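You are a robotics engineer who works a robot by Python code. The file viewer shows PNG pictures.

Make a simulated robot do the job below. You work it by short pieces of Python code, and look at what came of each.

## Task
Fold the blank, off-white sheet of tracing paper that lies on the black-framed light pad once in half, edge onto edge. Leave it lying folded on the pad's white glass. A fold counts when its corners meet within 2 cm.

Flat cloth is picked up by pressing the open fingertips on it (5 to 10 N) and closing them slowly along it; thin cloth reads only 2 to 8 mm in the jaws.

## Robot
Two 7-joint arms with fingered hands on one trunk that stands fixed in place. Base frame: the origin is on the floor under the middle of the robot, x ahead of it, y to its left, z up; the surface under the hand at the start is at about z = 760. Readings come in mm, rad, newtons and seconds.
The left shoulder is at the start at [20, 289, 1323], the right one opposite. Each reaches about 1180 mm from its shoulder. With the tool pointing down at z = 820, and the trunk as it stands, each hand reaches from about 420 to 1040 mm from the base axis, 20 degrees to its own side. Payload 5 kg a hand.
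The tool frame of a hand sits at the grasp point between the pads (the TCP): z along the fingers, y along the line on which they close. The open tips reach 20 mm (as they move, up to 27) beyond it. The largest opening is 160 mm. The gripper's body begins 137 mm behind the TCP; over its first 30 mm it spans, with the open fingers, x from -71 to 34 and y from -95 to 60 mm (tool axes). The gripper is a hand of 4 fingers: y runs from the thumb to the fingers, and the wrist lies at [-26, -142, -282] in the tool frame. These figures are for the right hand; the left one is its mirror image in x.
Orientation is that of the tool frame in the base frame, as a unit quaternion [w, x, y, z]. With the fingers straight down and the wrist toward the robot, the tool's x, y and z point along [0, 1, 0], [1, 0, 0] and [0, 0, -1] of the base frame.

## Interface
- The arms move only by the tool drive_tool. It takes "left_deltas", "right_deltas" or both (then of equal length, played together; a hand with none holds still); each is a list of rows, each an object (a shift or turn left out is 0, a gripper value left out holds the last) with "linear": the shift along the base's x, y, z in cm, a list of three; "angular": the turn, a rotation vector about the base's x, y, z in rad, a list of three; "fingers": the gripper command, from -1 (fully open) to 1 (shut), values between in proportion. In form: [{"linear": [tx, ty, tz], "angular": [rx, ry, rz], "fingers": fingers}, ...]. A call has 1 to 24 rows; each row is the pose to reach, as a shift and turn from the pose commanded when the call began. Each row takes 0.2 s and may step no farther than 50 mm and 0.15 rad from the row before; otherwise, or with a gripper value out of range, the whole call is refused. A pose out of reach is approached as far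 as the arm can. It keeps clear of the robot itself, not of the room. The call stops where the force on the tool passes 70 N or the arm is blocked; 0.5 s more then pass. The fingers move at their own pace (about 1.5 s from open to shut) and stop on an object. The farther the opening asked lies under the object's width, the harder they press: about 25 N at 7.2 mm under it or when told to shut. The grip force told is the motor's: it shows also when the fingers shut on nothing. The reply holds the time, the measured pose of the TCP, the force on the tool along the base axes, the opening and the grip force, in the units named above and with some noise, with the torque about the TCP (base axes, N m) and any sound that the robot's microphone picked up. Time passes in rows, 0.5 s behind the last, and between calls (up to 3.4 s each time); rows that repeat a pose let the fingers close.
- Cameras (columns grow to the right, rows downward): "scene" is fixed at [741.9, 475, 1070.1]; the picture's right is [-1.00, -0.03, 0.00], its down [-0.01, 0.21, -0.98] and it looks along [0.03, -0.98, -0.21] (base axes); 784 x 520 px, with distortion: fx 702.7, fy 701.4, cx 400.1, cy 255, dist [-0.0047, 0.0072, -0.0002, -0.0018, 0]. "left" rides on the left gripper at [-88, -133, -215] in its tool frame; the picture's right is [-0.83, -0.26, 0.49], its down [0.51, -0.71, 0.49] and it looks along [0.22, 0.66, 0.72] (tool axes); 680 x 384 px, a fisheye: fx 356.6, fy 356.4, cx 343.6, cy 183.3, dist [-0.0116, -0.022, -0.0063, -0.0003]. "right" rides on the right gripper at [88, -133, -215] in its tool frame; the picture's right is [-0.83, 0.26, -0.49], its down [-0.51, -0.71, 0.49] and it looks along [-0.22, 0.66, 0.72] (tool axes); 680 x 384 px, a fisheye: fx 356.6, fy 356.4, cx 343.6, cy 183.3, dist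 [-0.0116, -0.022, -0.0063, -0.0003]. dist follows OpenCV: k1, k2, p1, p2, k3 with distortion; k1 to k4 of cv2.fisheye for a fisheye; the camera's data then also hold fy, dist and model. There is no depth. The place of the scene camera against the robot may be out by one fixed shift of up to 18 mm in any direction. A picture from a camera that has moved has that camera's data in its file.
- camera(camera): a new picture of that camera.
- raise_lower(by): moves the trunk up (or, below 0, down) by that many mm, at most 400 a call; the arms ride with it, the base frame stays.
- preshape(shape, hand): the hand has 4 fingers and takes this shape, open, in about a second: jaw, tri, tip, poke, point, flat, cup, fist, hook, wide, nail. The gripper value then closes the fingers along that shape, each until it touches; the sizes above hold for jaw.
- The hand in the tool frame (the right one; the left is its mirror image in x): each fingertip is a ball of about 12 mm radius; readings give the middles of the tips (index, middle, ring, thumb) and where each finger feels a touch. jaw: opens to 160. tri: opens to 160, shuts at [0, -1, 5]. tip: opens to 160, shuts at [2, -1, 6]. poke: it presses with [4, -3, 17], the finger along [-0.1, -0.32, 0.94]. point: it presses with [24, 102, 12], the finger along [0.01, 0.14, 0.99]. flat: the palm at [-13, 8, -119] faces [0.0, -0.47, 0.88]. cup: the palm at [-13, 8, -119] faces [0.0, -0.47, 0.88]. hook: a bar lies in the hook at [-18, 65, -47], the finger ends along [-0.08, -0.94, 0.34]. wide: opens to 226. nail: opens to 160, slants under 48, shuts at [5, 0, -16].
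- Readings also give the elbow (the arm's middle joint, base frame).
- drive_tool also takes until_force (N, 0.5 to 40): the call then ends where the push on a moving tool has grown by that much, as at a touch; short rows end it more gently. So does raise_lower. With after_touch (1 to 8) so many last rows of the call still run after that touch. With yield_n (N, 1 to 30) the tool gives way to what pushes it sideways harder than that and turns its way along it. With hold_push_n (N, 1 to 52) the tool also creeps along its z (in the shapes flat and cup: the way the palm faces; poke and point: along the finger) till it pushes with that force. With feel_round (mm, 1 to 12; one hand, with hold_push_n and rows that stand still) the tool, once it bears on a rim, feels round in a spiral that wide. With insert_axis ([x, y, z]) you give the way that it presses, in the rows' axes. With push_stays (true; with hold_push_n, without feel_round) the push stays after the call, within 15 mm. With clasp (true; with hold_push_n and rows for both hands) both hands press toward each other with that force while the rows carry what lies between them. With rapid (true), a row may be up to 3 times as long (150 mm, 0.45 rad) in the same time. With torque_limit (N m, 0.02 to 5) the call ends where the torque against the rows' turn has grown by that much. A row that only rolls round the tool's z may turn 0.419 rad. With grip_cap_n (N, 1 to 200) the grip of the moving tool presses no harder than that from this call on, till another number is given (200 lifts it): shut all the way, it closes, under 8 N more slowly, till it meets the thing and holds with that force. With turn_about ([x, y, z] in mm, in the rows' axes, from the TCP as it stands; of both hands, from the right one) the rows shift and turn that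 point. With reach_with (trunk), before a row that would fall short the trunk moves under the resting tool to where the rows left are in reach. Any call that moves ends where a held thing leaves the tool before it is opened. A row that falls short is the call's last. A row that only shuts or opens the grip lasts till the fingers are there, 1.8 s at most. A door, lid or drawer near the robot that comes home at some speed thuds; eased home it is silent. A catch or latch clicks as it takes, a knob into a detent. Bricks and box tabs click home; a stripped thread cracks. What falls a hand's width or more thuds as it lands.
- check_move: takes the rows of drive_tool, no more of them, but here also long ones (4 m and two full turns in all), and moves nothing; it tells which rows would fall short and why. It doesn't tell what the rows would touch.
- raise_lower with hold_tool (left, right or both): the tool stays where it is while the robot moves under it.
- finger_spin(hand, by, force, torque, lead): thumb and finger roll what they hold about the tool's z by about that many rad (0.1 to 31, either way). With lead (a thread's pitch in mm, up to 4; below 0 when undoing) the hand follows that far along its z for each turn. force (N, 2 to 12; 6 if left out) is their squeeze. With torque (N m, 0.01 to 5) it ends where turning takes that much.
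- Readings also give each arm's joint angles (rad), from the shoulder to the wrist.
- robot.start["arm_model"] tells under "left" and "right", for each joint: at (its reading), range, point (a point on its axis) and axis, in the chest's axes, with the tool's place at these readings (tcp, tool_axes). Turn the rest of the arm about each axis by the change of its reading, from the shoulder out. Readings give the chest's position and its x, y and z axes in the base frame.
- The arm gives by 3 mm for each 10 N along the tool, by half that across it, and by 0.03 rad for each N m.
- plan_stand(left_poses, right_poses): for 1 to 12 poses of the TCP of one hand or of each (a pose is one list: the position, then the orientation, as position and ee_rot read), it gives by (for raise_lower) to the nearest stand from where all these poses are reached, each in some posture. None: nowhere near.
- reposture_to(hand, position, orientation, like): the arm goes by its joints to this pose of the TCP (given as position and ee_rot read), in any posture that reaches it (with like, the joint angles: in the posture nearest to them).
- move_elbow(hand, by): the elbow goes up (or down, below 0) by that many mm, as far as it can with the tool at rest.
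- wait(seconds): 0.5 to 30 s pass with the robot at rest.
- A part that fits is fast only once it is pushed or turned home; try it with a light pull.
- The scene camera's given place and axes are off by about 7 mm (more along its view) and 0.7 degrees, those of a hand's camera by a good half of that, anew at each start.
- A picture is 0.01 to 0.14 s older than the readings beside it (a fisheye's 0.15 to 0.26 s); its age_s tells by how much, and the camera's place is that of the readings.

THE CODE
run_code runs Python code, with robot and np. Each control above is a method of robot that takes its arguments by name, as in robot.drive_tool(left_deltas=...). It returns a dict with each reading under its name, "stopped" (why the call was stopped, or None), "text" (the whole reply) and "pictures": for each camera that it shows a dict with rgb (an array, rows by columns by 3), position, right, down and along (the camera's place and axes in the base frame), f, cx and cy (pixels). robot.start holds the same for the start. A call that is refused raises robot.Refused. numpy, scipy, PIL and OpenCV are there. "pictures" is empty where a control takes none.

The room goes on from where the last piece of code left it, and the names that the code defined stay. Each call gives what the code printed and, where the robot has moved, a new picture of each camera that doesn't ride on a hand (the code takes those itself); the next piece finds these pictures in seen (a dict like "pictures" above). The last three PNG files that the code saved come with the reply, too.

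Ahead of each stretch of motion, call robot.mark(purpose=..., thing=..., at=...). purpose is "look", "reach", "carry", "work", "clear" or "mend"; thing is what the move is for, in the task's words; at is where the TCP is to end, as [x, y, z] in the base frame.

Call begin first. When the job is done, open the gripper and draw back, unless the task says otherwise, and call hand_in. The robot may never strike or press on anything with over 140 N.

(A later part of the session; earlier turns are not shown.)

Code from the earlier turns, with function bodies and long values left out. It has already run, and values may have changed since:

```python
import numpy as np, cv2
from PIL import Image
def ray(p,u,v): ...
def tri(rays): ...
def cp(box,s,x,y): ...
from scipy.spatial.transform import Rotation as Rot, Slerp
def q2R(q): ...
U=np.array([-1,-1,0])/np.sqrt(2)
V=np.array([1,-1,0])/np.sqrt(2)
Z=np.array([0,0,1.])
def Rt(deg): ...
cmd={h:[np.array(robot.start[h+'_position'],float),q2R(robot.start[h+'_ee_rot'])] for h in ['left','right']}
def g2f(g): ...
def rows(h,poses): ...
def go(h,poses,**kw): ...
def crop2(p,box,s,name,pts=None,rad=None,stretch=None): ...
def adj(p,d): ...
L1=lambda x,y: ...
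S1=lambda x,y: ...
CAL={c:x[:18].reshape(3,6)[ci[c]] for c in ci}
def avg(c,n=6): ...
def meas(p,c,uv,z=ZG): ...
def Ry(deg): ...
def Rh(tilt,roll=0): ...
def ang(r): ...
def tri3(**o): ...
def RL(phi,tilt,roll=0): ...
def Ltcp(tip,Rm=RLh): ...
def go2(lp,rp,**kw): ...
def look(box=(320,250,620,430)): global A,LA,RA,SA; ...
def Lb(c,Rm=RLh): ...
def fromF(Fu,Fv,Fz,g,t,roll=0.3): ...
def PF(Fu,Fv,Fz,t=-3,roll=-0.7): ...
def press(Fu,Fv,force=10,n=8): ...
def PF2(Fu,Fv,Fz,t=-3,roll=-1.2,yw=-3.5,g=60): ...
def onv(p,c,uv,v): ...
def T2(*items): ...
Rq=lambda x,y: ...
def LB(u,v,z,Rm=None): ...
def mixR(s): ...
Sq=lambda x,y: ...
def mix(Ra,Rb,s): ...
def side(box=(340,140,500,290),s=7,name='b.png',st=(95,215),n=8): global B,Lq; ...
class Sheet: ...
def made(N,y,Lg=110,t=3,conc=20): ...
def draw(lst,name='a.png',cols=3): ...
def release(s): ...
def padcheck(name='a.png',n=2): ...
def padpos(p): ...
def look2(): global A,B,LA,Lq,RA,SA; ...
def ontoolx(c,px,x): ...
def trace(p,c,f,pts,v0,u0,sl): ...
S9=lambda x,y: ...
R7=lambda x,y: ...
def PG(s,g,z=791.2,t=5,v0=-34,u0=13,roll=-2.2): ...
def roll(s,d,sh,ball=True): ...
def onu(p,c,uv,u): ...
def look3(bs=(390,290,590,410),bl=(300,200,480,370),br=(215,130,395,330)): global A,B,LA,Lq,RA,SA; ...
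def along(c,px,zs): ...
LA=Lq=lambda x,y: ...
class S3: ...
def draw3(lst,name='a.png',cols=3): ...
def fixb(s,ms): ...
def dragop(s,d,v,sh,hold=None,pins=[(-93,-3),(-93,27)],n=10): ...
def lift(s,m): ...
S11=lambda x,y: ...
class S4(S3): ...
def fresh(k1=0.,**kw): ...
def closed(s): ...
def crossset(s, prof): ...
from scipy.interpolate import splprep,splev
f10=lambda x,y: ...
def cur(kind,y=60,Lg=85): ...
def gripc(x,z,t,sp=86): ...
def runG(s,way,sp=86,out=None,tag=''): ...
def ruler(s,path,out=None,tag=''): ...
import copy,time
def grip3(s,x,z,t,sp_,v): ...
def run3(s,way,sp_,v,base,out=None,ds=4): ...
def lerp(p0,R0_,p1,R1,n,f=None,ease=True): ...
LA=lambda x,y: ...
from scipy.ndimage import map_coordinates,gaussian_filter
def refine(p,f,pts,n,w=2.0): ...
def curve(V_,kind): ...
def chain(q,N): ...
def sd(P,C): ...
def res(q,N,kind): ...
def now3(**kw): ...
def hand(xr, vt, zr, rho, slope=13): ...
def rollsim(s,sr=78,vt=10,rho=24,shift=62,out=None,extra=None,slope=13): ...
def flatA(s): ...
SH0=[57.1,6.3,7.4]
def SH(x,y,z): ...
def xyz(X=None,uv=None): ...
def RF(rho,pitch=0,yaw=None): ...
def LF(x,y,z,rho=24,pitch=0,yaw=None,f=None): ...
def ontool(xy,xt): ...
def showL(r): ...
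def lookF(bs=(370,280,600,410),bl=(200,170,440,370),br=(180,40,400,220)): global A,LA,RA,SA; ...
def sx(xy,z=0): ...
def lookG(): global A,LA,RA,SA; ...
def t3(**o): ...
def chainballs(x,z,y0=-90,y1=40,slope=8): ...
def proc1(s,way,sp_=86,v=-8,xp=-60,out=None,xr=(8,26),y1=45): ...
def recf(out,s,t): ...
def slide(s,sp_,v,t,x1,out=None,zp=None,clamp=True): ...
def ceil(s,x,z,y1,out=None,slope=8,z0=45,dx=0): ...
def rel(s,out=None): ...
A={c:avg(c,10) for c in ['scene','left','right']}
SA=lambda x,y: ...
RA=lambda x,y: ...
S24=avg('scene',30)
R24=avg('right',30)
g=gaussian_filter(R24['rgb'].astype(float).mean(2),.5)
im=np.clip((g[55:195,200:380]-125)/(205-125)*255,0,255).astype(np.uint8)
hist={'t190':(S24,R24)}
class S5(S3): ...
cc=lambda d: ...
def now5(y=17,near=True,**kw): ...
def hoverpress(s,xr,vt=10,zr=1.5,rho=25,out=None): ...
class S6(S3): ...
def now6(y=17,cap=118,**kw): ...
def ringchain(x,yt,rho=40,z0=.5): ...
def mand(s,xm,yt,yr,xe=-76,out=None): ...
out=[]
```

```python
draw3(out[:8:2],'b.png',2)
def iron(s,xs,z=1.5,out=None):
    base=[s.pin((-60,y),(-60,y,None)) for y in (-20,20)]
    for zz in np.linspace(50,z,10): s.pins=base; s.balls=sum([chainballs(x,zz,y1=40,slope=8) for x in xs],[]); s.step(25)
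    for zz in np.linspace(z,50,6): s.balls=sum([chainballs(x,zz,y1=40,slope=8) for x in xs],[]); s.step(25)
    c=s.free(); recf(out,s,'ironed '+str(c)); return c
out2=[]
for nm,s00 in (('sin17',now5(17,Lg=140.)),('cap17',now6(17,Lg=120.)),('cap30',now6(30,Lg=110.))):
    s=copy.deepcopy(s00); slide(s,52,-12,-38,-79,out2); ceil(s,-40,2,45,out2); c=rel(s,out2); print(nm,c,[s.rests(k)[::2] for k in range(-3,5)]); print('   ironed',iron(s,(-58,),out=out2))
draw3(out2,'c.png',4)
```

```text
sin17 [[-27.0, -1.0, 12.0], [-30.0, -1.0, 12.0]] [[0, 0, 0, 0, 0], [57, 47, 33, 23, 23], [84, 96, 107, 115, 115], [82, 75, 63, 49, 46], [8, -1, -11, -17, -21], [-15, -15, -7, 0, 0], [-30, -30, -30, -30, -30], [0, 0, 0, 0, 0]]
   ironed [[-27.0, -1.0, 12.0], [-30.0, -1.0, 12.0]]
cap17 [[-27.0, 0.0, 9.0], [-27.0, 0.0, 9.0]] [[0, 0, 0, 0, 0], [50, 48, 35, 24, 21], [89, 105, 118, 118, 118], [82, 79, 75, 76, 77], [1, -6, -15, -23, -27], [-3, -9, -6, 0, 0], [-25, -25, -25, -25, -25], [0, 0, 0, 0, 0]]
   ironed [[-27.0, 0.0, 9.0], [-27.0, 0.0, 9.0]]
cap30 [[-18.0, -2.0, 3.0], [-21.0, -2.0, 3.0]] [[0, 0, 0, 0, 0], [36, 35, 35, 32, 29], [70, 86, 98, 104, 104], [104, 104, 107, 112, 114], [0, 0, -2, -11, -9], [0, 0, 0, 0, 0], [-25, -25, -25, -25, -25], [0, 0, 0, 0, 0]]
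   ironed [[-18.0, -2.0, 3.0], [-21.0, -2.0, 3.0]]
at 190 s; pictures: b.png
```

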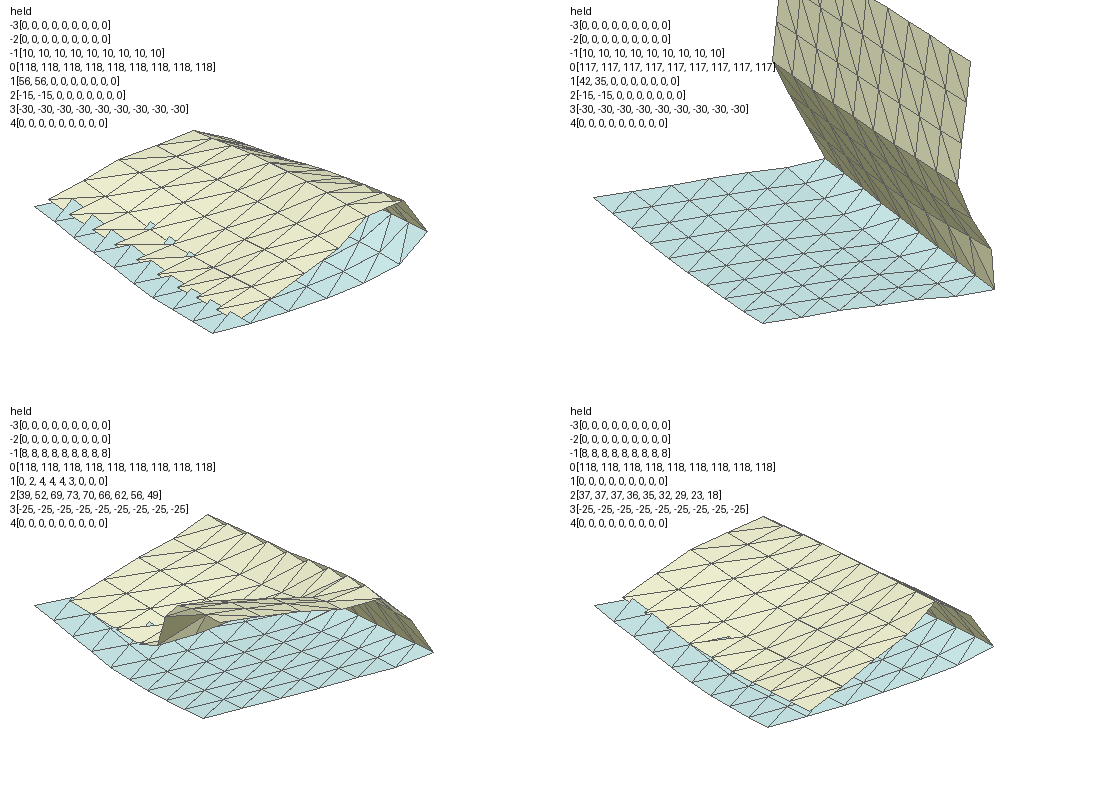

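```python
t0=time.time()
mods=(('Y58',now3(y=58,Lg=100.)),('sin17',now5(17,Lg=140.)),('cap17',now6(17,Lg=120.)),('cap30',now6(30,Lg=110.)))
for x1 in (-62,-68,-74):
    for nm,s00 in mods:
        s1_=copy.deepcopy(s00); slide(s1_,52,-12,-38,x1,None); res_=[]
        for xc,zc in ((-30,2),(-30,10)):
            s=copy.deepcopy(s1_); ceil(s,xc,zc,45); res_.append(rel(s))
        s=copy.deepcopy(s1_); print(x1,nm,'no press',rel(s),'press 2/10',res_)
print(time.time()-t0)
```

```text
-62 Y58 no press [[38.0, -2.0, 76.0], [39.0, -2.0, 81.0]] press 2/10 [[[38.0, -2.0, 76.0], [39.0, -2.0, 81.0]], [[38.0, -2.0, 76.0], [39.0, -2.0, 81.0]]]
-62 sin17 no press [[44.0, 0.0, 82.0], [45.0, 0.0, 84.0]] press 2/10 [[[1.0, -1.0, 48.0], [-1.0, -1.0, 47.0]], [[8.0, -1.0, 52.0], [5.0, -1.0, 52.0]]]
-62 cap17 no press [[30.0, 1.0, 77.0], [33.0, 1.0, 78.0]] press 2/10 [[[-4.0, -1.0, 41.0], [-6.0, -1.0, 40.0]], [[4.0, -0.0, 50.0], [3.0, -0.0, 49.0]]]
-62 cap30 no press [[52.0, 0.0, 88.0], [54.0, 0.0, 88.0]] press 2/10 [[[-0.0, -1.0, 43.0], [-2.0, -1.0, 42.0]], [[34.0, -1.0, 80.0], [33.0, -1.0, 80.0]]]
-68 Y58 no press [[38.0, -2.0, 76.0], [39.0, -2.0, 81.0]] press 2/10 [[[10.0, -2.0, 50.0], [9.0, -2.0, 55.0]], [[37.0, -2.0, 75.0], [38.0, -2.0, 80.0]]]
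-68 sin17 no press [[9.0, 1.0, 63.0], [11.0, 1.0, 64.0]] press 2/10 [[[-15.0, -0.0, 10.0], [-15.0, -0.0, 11.0]], [[-10.0, -2.0, 7.0], [-13.0, -2.0, 4.0]]]
-68 cap17 no press [[8.0, 1.0, 58.0], [11.0, 1.0, 60.0]] press 2/10 [[[-14.0, -1.0, 7.0], [-15.0, -1.0, 8.0]], [[-9.0, -1.0, 25.0], [-11.0, -1.0, 22.0]]]
-68 cap30 no press [[52.0, 0.0, 88.0], [54.0, 0.0, 88.0]] press 2/10 [[[-9.0, -1.0, 19.0], [-10.0, -1.0, 19.0]], [[8.0, -0.0, 57.0], [6.0, -0.0, 54.0]]]
-74 Y58 no press [[38.0, -2.0, 76.0], [39.0, -2.0, 81.0]] press 2/10 [[[-4.0, -3.0, 14.0], [-8.0, -3.0, 16.0]], [[17.0, -2.0, 59.0], [15.0, -3.0, 63.0]]]
-74 sin17 no press [[-6.0, 1.0, 46.0], [-4.0, 1.0, 47.0]] press 2/10 [[[-23.0, -3.0, 18.0], [-28.0, -3.0, 18.0]], [[-15.0, -2.0, 4.0], [-18.0, -2.0, 4.0]]]
-74 cap17 no press [[-9.0, 2.0, 35.0], [-6.0, 2.0, 38.0]] press 2/10 [[[-24.0, -3.0, 12.0], [-30.0, -4.0, 16.0]], [[-16.0, -2.0, 2.0], [-19.0, -2.0, 1.0]]]
-74 cap30 no press [[32.0, 2.0, 81.0], [35.0, 2.0, 80.0]] press 2/10 [[[-17.0, -0.0, 5.0], [-17.0, -0.0, 4.0]], [[-11.0, -1.0, 7.0], [-12.0, -1.0, 2.0]]]
27.30630373954773
at 190 s; pictures: none, as the robot has not moved
```

```python
SH0[:]=[69.9,0.9,6.5]
def epi(cs,ptsS,cr,ptsR):
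    fS=dict(scene=SA,left=LA,right=RA)[cs]; fR=dict(scene=SA,left=LA,right=RA)[cr]
    tck,_=splprep(np.array(ptsS,float).T,s=0,k=min(2,len(ptsS)-1)); Sd=np.array(splev(np.linspace(0,1,400),tck)).T
    Rs=[ray(adj(A[cs],CAL[cs]),*fS(*q)) for q in Sd]
    for q in ptsR:
        rl=ray(adj(A[cr],CAL[cr]),*fR(*q)); sd_=[]
        for o,d in Rs:
            n=np.cross(d,rl[1]); n/=np.linalg.norm(n); sd_.append((o-rl[0])@n)
        sd_=np.array(sd_); idx=np.where(sd_[:-1]*sd_[1:]<=0)[0]
        print(q,[xyz(tri([rl,Rs[i]])[0]).tolist() for i in idx])
epi('scene',[(313,145),(500,165),(700,180),(850,183),(930,184),(1100,203),(1328,222)],'right',[(450,83),(600,148),(720,195),(850,252),(1000,322),(1150,398)])
print('far edge'); epi('scene',[(313,145),(360,260),(400,350),(450,385),(510,410),(537,450)],'right',[(1170,490),(1100,610),(1040,715),(990,830),(950,910)])
def RG(x,y,z,t,g=None,yaw=None,roll=0):
    Rm=Rot.from_rotvec(Z*np.radians(SH0[2] if yaw is None else yaw))*Rot.from_rotvec(U*np.radians(roll))*Rt(t)
    return (SH(x,y,z)-Rm.apply([0,0,5.5]),Rm,None if g is None else g2f(g))
def showR(r):
    p=np.array(r['right_position']); Rm=q2R(r['right_ee_rot']); T=p+Rm.apply(np.array(r['right_fingertips']))
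    f=np.array(r.get('right_mean force',r['right_wrist_force'])); print(' R pinch',xyz(p+Rm.apply([0,0,5.5])),'tips',xyz(T).tolist(),'F uvz %.1f %.1f %.1f'%(f@U,f@V,f[2]))
def spl(way,n):
    way=np.array(way,float); d=np.r_[0,np.cumsum(np.linalg.norm(np.diff(way[:,:3],axis=0),axis=1)+1e-6)]
    from scipy.interpolate import PchipInterpolator
    a=np.arange(1,n+1)/n; a=(0.5-0.5*np.cos(np.pi*a))*.5+a*.5
    return PchipInterpolator(d/d[-1],way)(a)
p0,R0_=cmd['right']; w0=xyz(p0+R0_.apply([0,0,5.5])); print(w0)
way=spl([list(w0)+[-10,100],[0,45,142,-18,70],[-58,-2,128,-22,54],[-58,-10,102,-22,54]],9)
rp=[RG(*w) for w in way]
print(robot.check_move(right_deltas=rows('right',rp+[RG(-33,-10,42,-22),RG(-46,-10,23,-38),RG(-110,-10,23,-38),RG(-150,-10,80,-38)]))['text'])
```

```text
(450, 83) [[-46.6, -54.4, 86.3]]
(600, 148) [[-50.9, -31.3, 86.0]]
(720, 195) [[-56.2, -13.6, 84.7]]
(850, 252) [[-61.6, 6.3, 82.9]]
(1000, 322) [[-66.6, 30.1, 81.7]]
(1150, 398) [[-70.7, 55.0, 80.7]]
far edge
(1170, 490) [[-65.7, 65.4, 71.5]]
(1100, 610) [[-54.1, 67.0, 52.9]]
(1040, 715) [[-41.6, 68.1, 39.0]]
(990, 830) [[-24.7, 70.6, 30.0]]
(950, 910) [[-12.4, 71.6, 24.1]]
[123.7 103.3 143.3]
every row is in reach
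right fingertips at the last pose, as now bent (base frame): [[749.0, -160.0, 813.0], [772.0, -178.0, 813.0], [797.0, -193.0, 817.0], [696.0, -243.0, 892.0]]
at 190 s; pictures: scene
```

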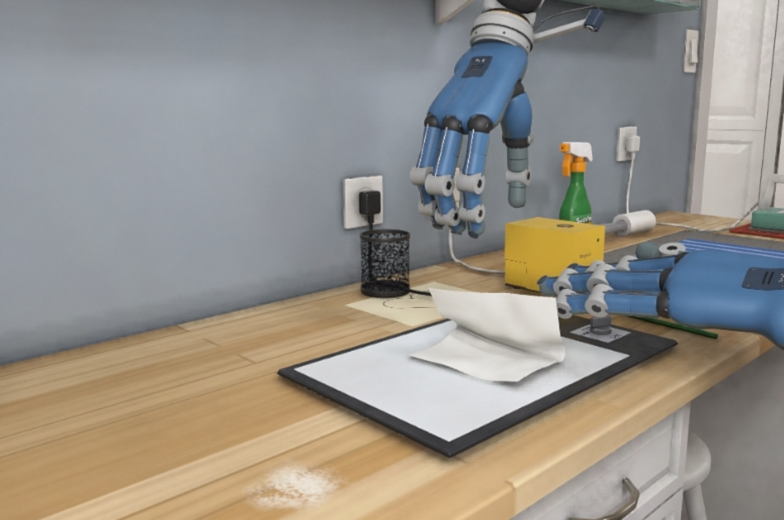

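```python
way=spl([list(w0)+[-10,100],[10,52,146,-22,72],[-62,2,134,-33,52],[-72,-10,110,-35,50],[-56,-10,83,-35,46],[-31,-10,46,-35,40]],15)
rp=[RG(*w) for w in way]
robot.mark(purpose="reach",thing="flap of the tracing paper",at=[float(x) for x in rp[-1][0]])
r=go('right',rp); showR(r)
def lookH(bs=(380,260,600,410),br=(215,100,420,300)):
    global A,SA,LA,RA
    A={c:avg(c,8) for c in ['scene','left','right']}
    crop2(A['scene'],bs,7,'a.png',stretch=(50,240)); SA=lambda x,y:cp(bs,7,x,y)
    crop2(A['right'],br,6,'c.png',stretch=(50,245)); RA=lambda x,y:cp(br,6,x,y)
lookH()
```

```text
t 193.1 stopped None uvz [ 37.8 -12.4 822.4] F [-0.3, -0.3, 0.2] T [-0.03, -0.04, 0.0] gap 39.9 grip 0.0
 tips tool [[10.0, 28.7, 6.4], [-18.4, 29.8, 6.2], [-48.1, 34.4, 0.5], [0.8, -27.7, 2.9]]
 tips uvz [[19.4, -24.6, 800.6], [15.1, 3.5, 800.1], [4.7, 32.2, 802.1], [62.1, -10.4, 836.0]]
 R pinch [-30.2  -9.5  45.3] tips [[-53.1, -19.6, 28.0], [-54.2, 8.8, 27.5], [-61.2, 38.5, 29.5], [-9.0, -10.3, 63.4]] F uvz 0.4 0.0 0.2
at 193 s; pictures: scene, a.png, c.png
```

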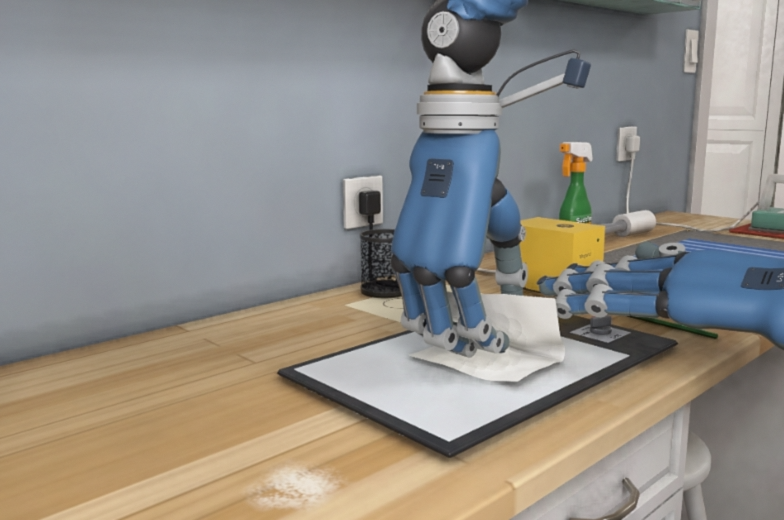

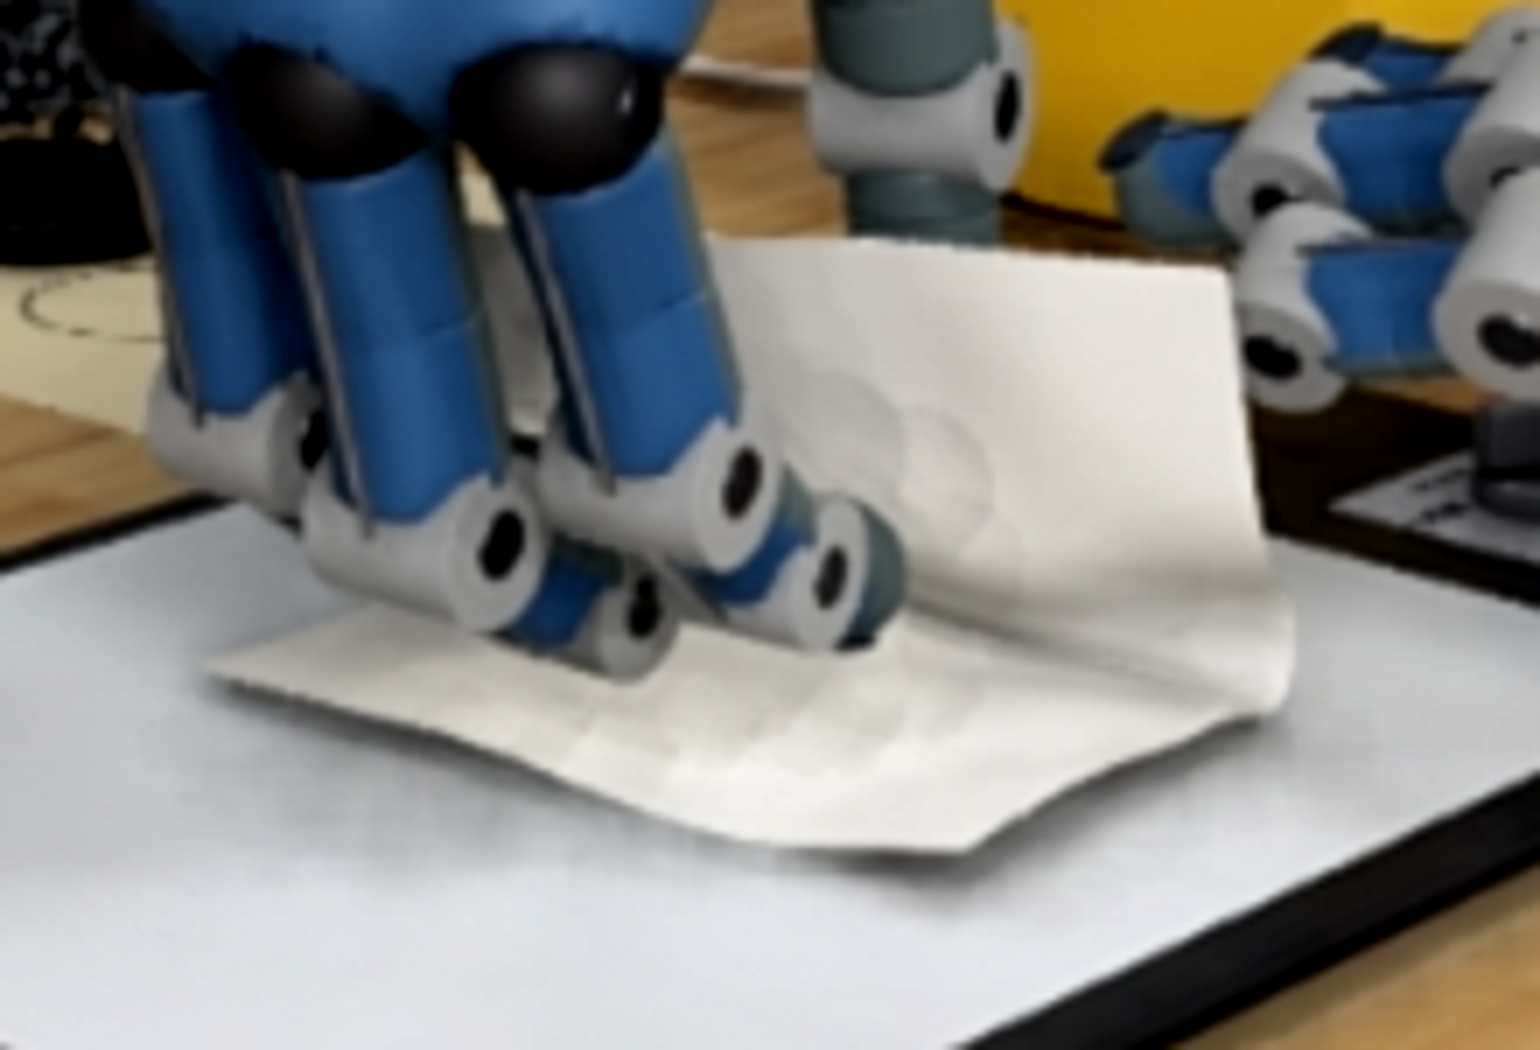

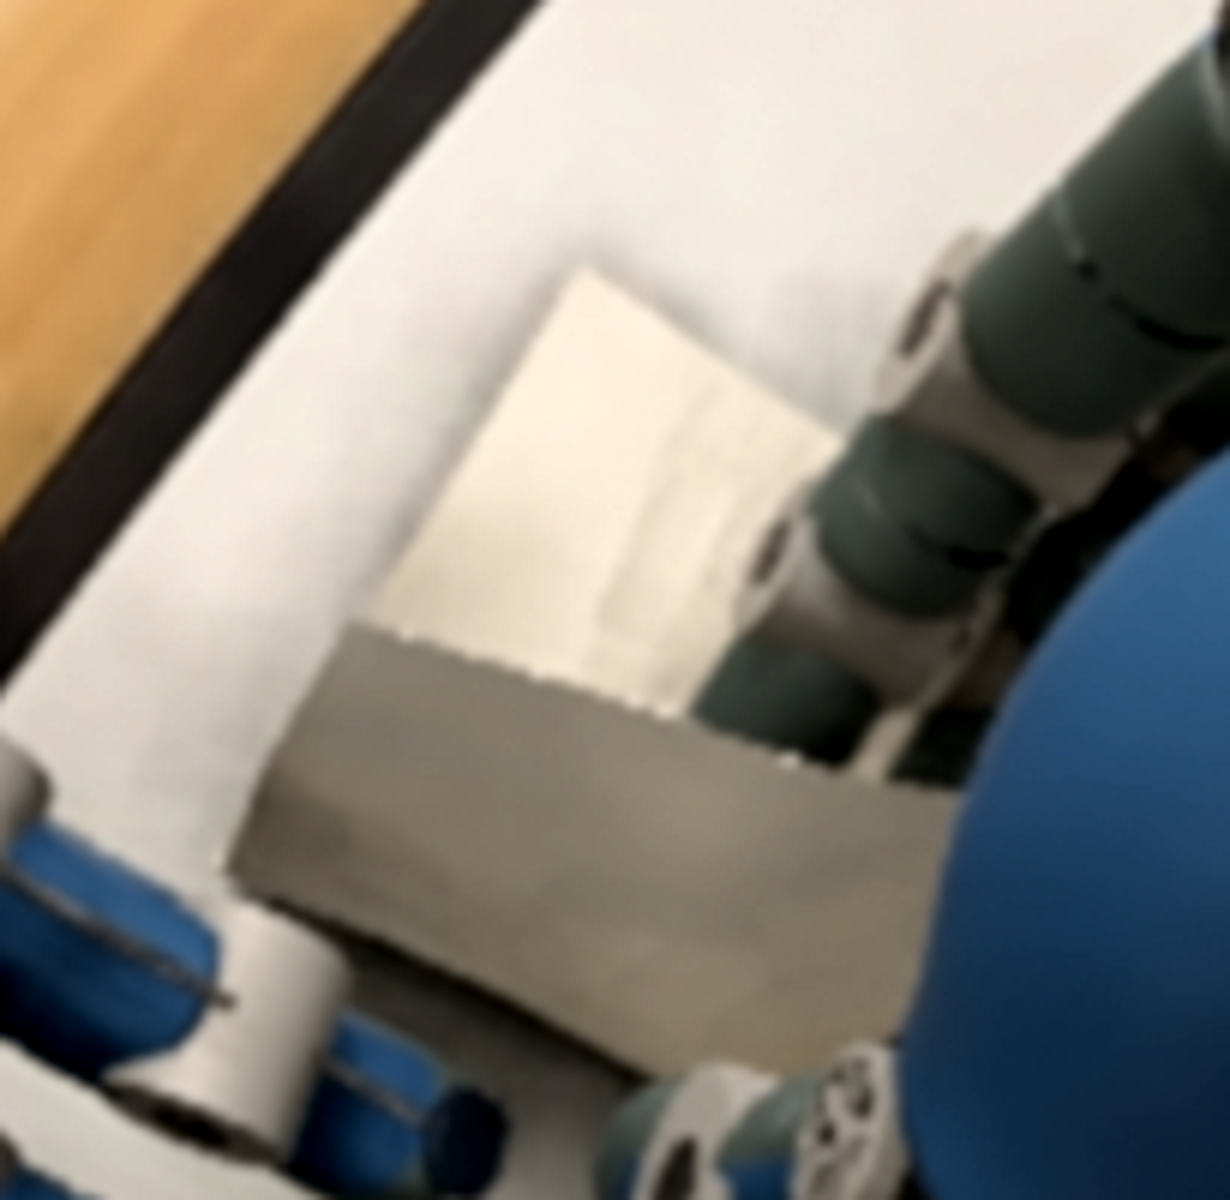

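```python
robot.mark(purpose="work",thing="flap of the tracing paper",at=[float(x) for x in RG(-31,-10,46,-35)[0]])
r=go('right',[RG(-31,-10,46,-35,0)],grip_cap_n=5); showR(r); lookH()
```

```text
t 195.2 stopped None uvz [ 37.6 -12.2 822.5] F [0.7, 0.1, 0.4] T [-0.01, 0.02, 0.0] gap 0.0 grip 5.2
 tips tool [[11.1, 7.3, 7.3], [-19.5, 5.5, 6.2], [-48.2, 4.9, -0.4], [-0.3, -15.4, 4.7]]
 tips uvz [[37.1, -23.4, 812.3], [34.5, 7.1, 814.3], [27.9, 35.2, 820.0], [52.8, -10.1, 827.6]]
  | left_mean force: [-0.13, 0.11, -0.06]
  | right_mean force: [-0.05, 0.05, -0.04]
 R pinch [-30.4  -9.3  45.4] tips [[-35.3, -20.4, 39.7], [-34.5, 10.2, 41.7], [-37.8, 38.8, 47.4], [-18.2, -9.0, 55.0]] F uvz 0.0 -0.1 -0.0
at 196 s; pictures: scene, a.png, c.png
```

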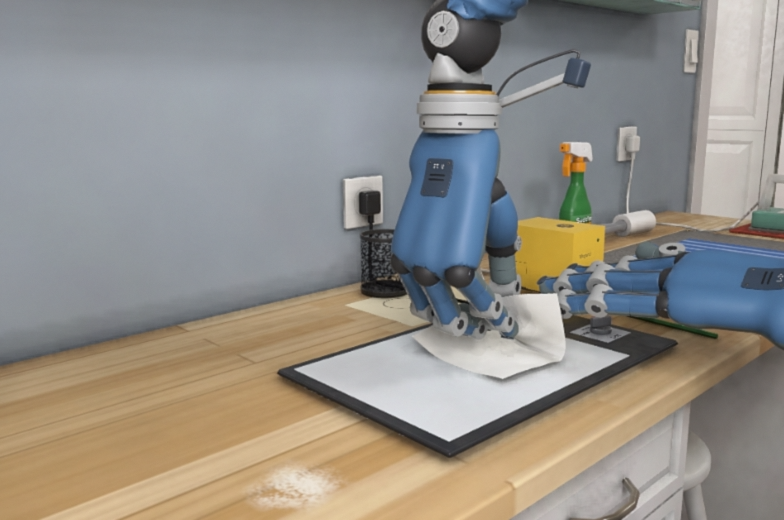

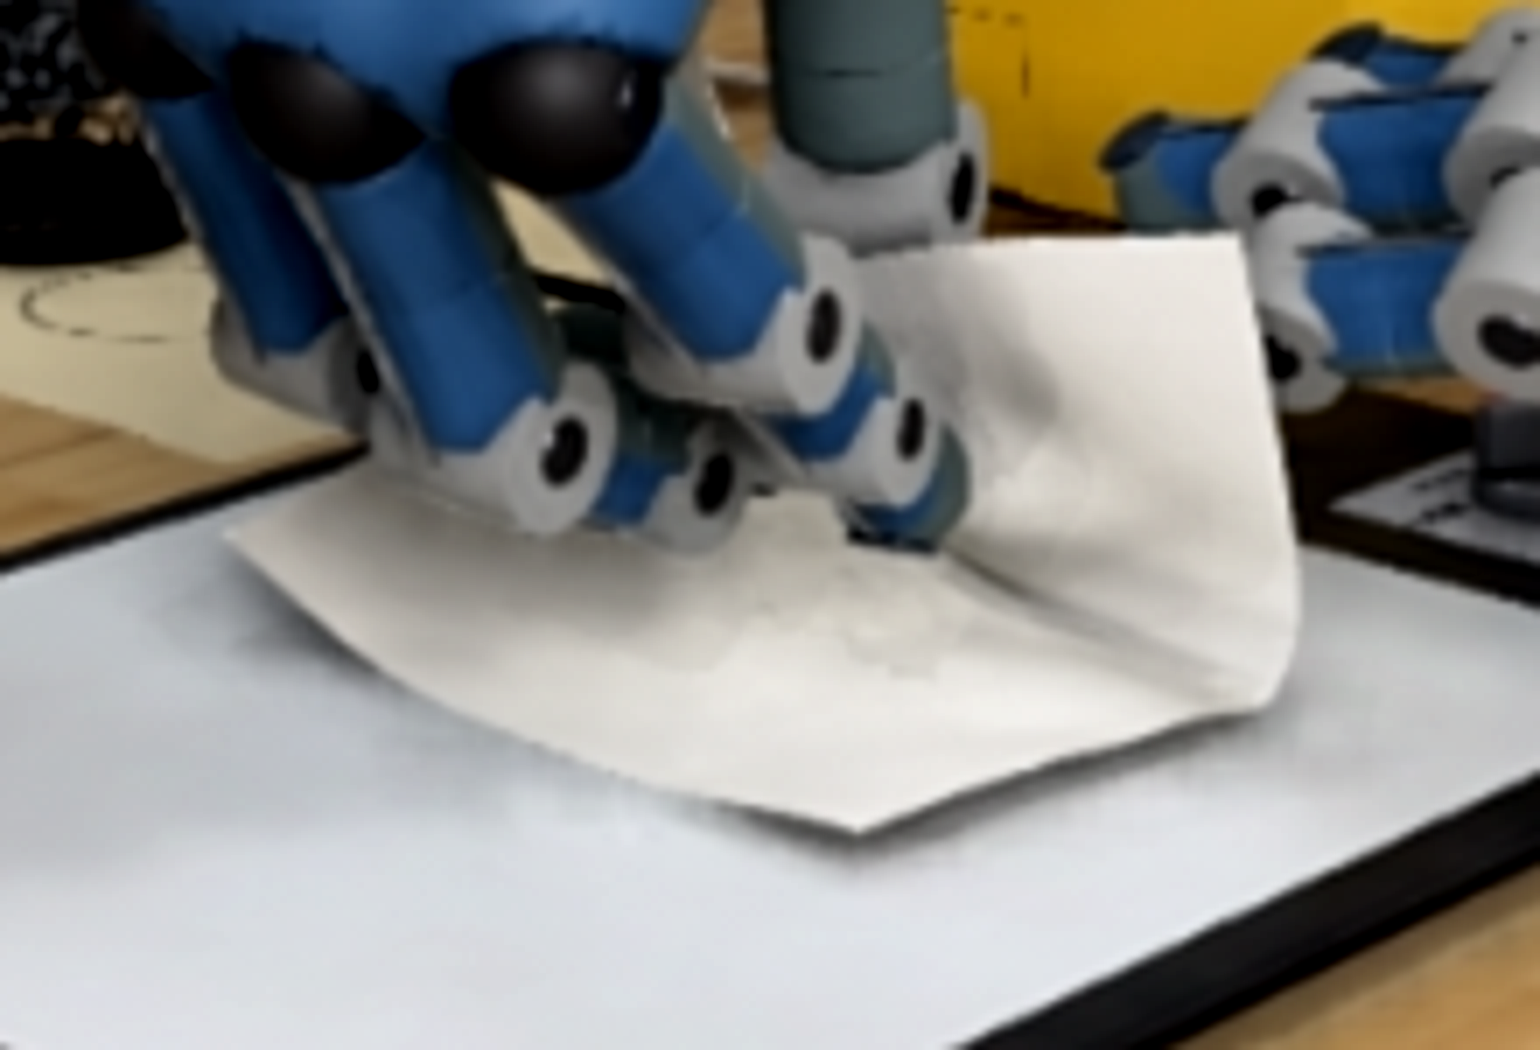

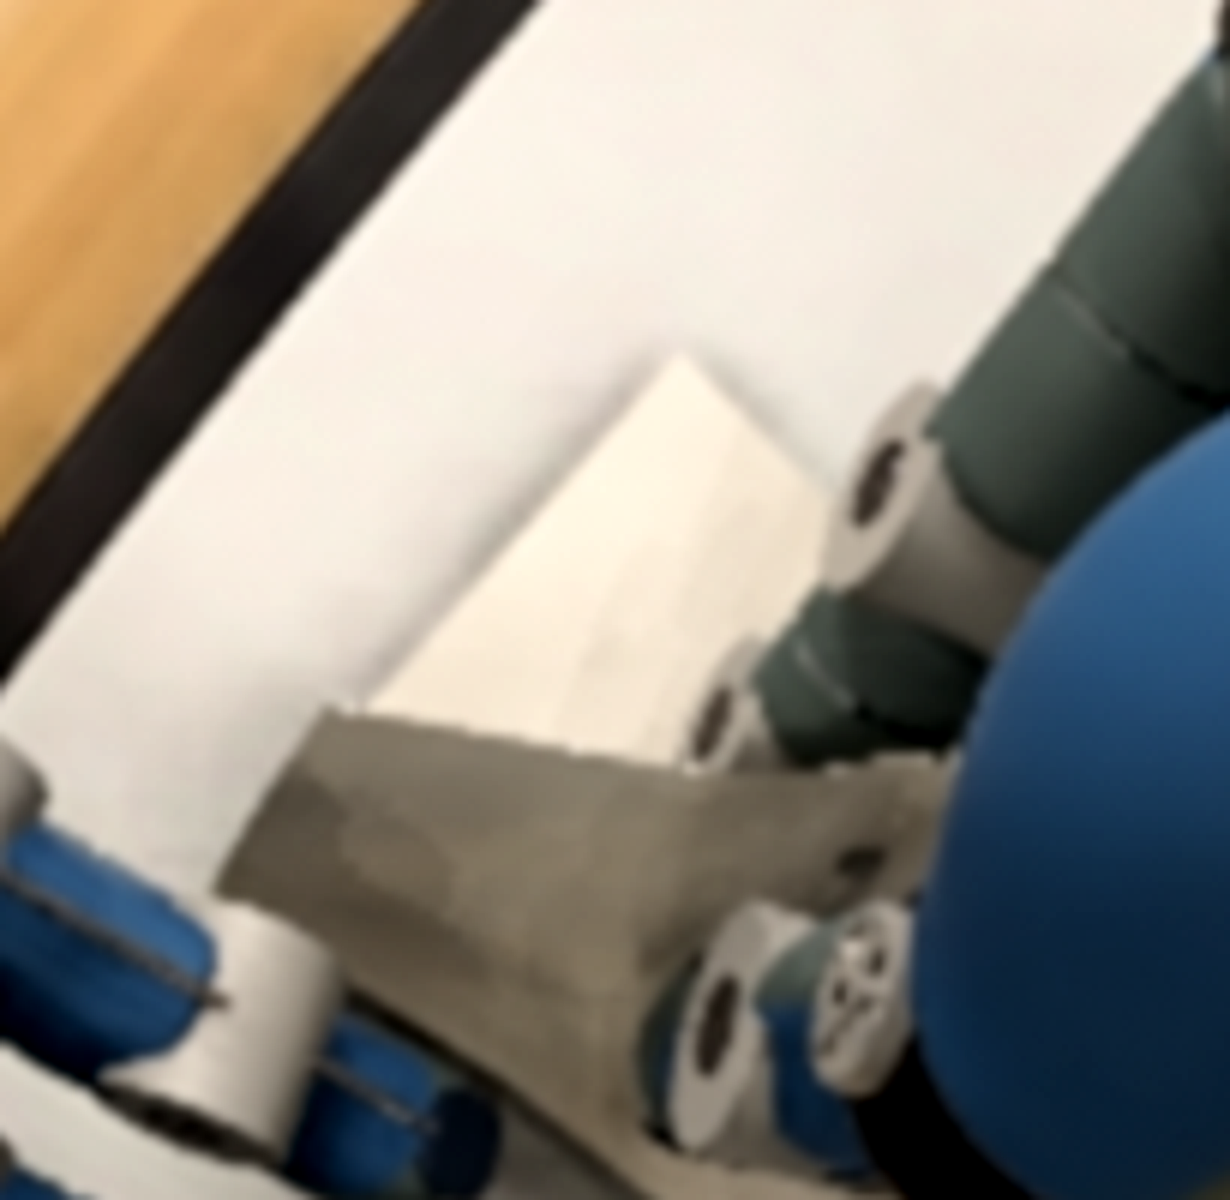

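```python
hist['gripped']=dict(A)
robot.mark(purpose="mend",thing="flap of the tracing paper, bent by the grip",at=[float(x) for x in RG(-31,-10,46,-35)[0]])
r=go('right',[RG(-31,-10,46,-35,40)]); showR(r); lookH()
```

```text
t 196.7 stopped None uvz [ 37.6 -12.2 822.5] F [0.3, -0.7, 0.7] T [0.01, 0.0, 0.01] gap 40.0 grip 0.0
 tips tool [[9.7, 32.5, 6.2], [-18.4, 31.7, 6.2], [-47.8, 33.5, 0.3], [-0.7, -33.8, 2.8]]
 tips uvz [[15.9, -24.4, 798.7], [13.4, 3.6, 799.1], [5.2, 32.2, 802.9], [66.6, -8.1, 839.7]]
  | left_mean force: [-0.07, -0.02, -0.19]
  | right_mean force: [0.05, 0.15, -0.22]
 R pinch [-30.4  -9.3  45.4] tips [[-56.5, -19.0, 26.1], [-55.8, 9.1, 26.5], [-60.7, 38.4, 30.3], [-4.3, -8.6, 67.1]] F uvz -0.1 -0.1 -0.2
at 197 s; pictures: scene, a.png, c.png
```

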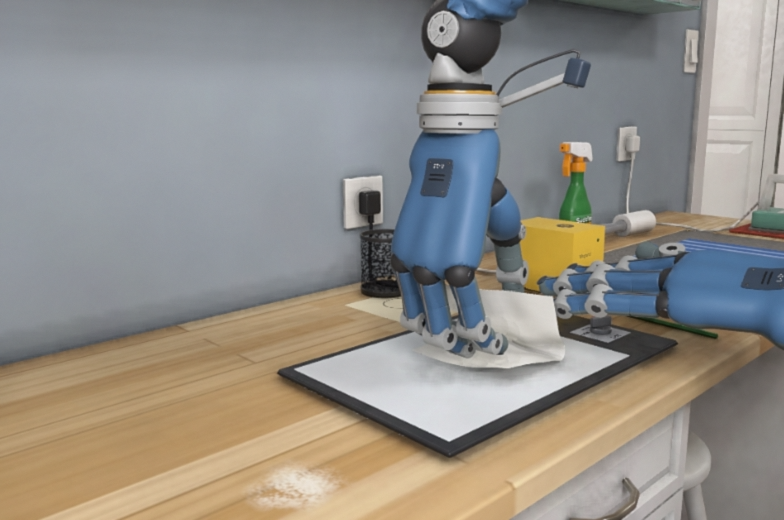

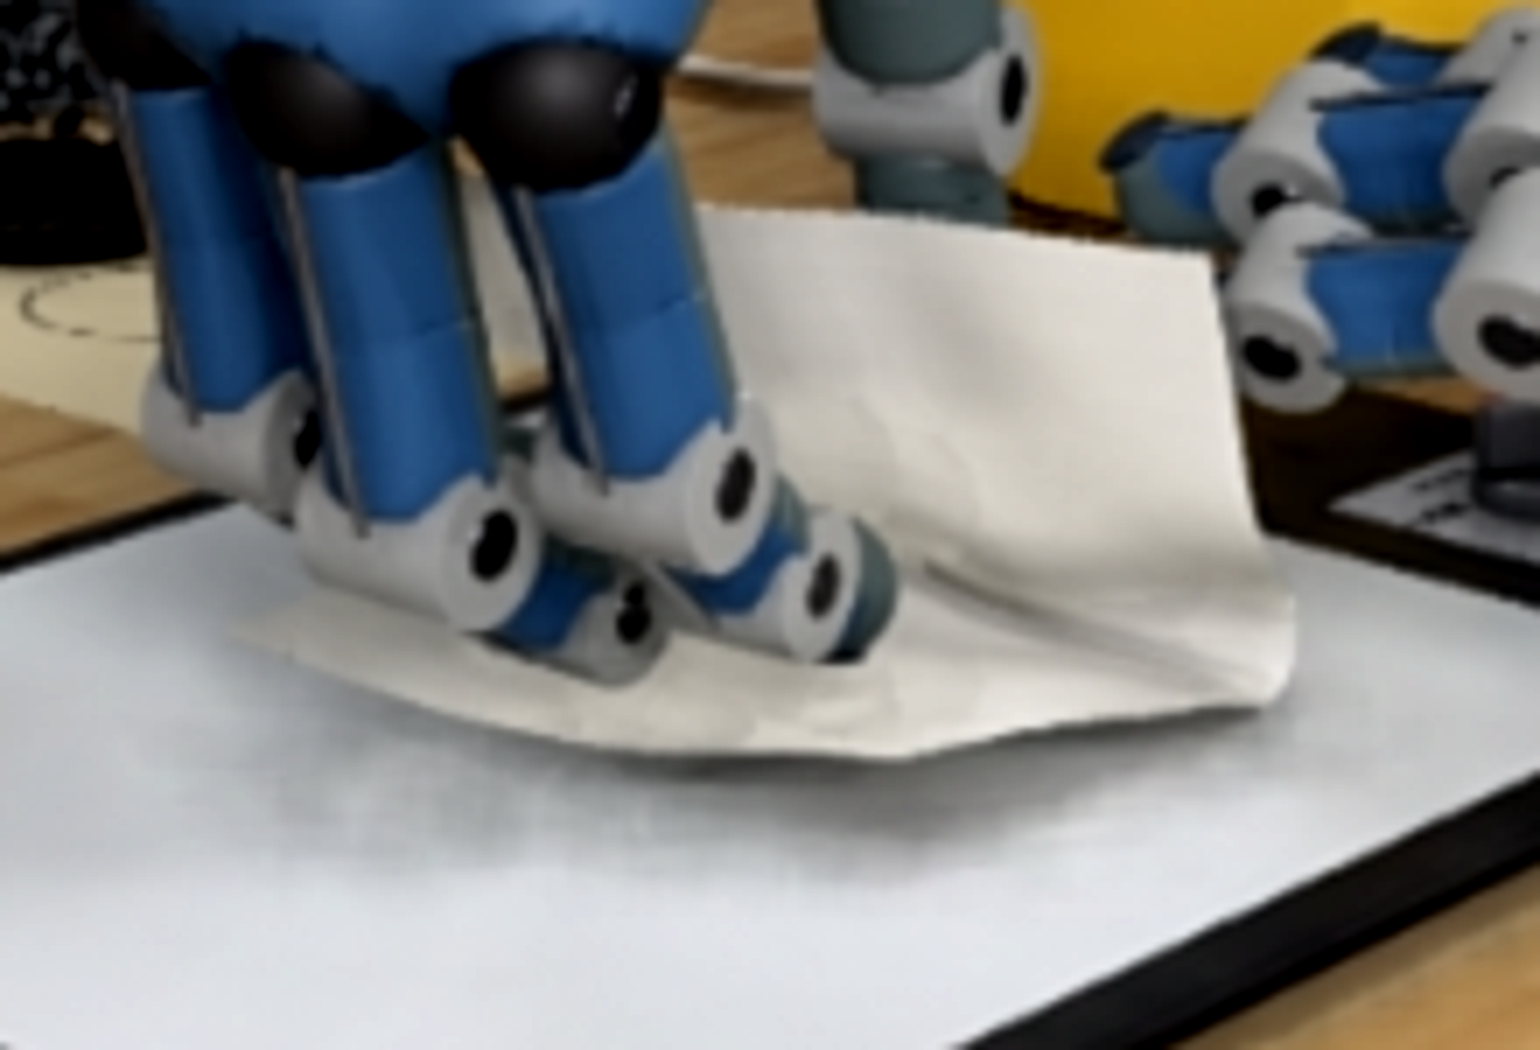

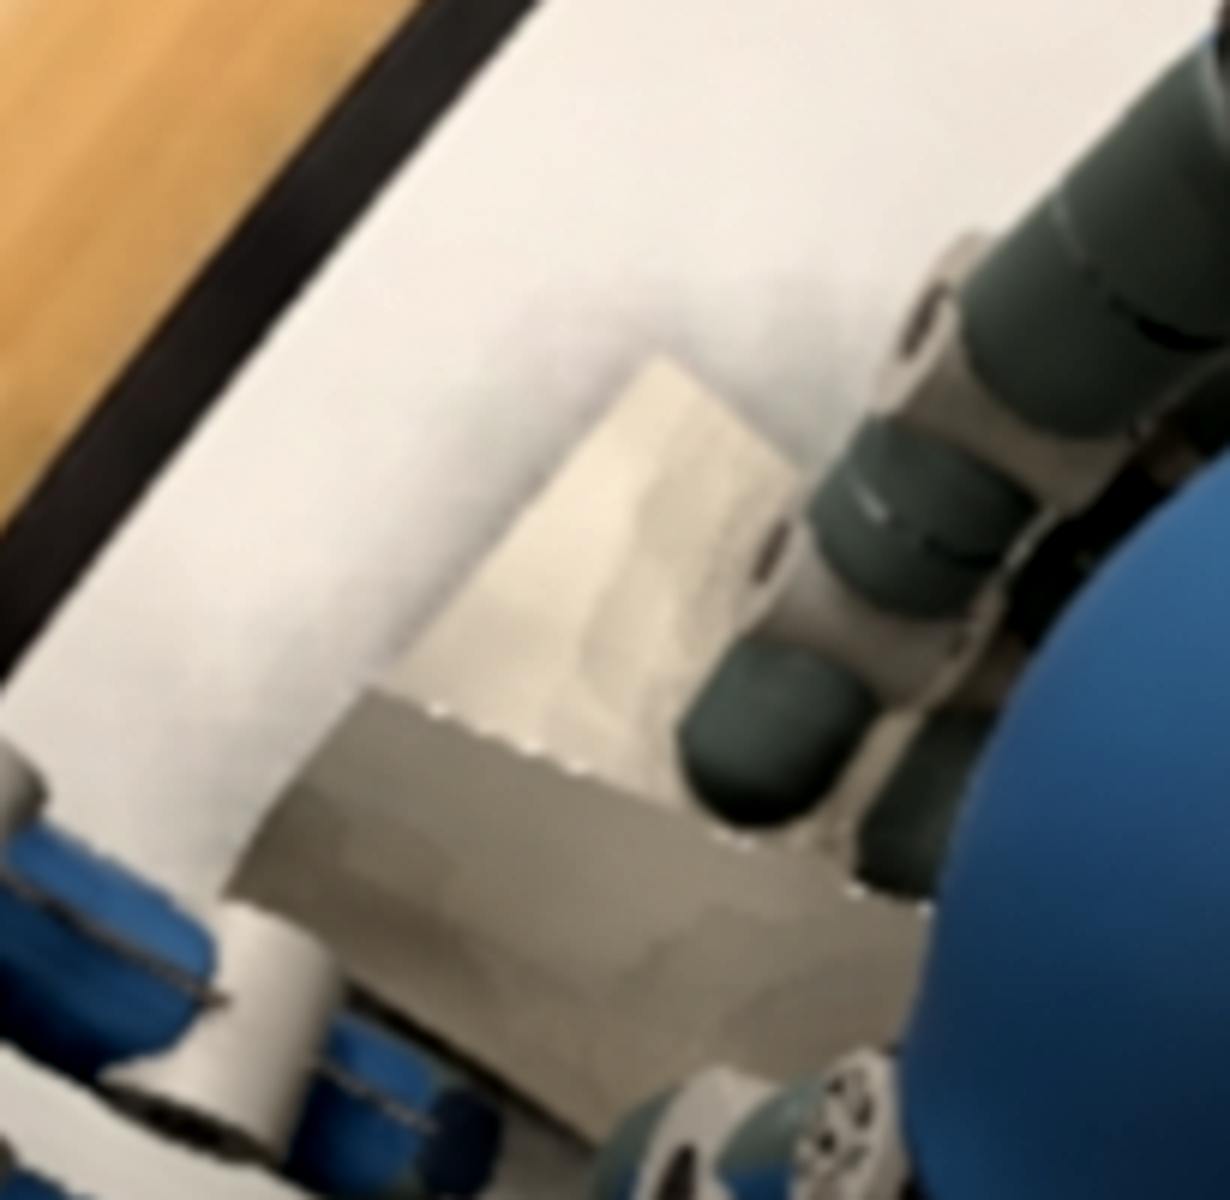

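```python
hist['t197']=dict(A); a0=A['scene']['rgb'].astype(float).mean(2)
r=robot.wait(seconds=5); lookH(); a1=A['scene']['rgb'].astype(float).mean(2)
Image.fromarray(np.clip((np.stack([a0,a1,a1],2)-60)*1.4,0,255).astype(np.uint8)).crop((380,260,600,410)).resize((1540,1050),Image.BICUBIC).save('b.png')
print('bot near',t3(scene=(900,757),right=(662,352)),'flap near',t3(scene=(1210,255),right=(368,688)),'near apex',t3(scene=(1280,690),right=(225,892)))
```

```text
bot near (array([-95. , -57.4,  18.8]), [0.3, 0.3]) flap near (array([-38.1, -75.9,  87.5]), [0.2, 0.2]) near apex (array([  1.4, -71.7,   4.2]), [0.2, 0.2])
at 202 s; pictures: scene, a.png, c.png, b.png
```

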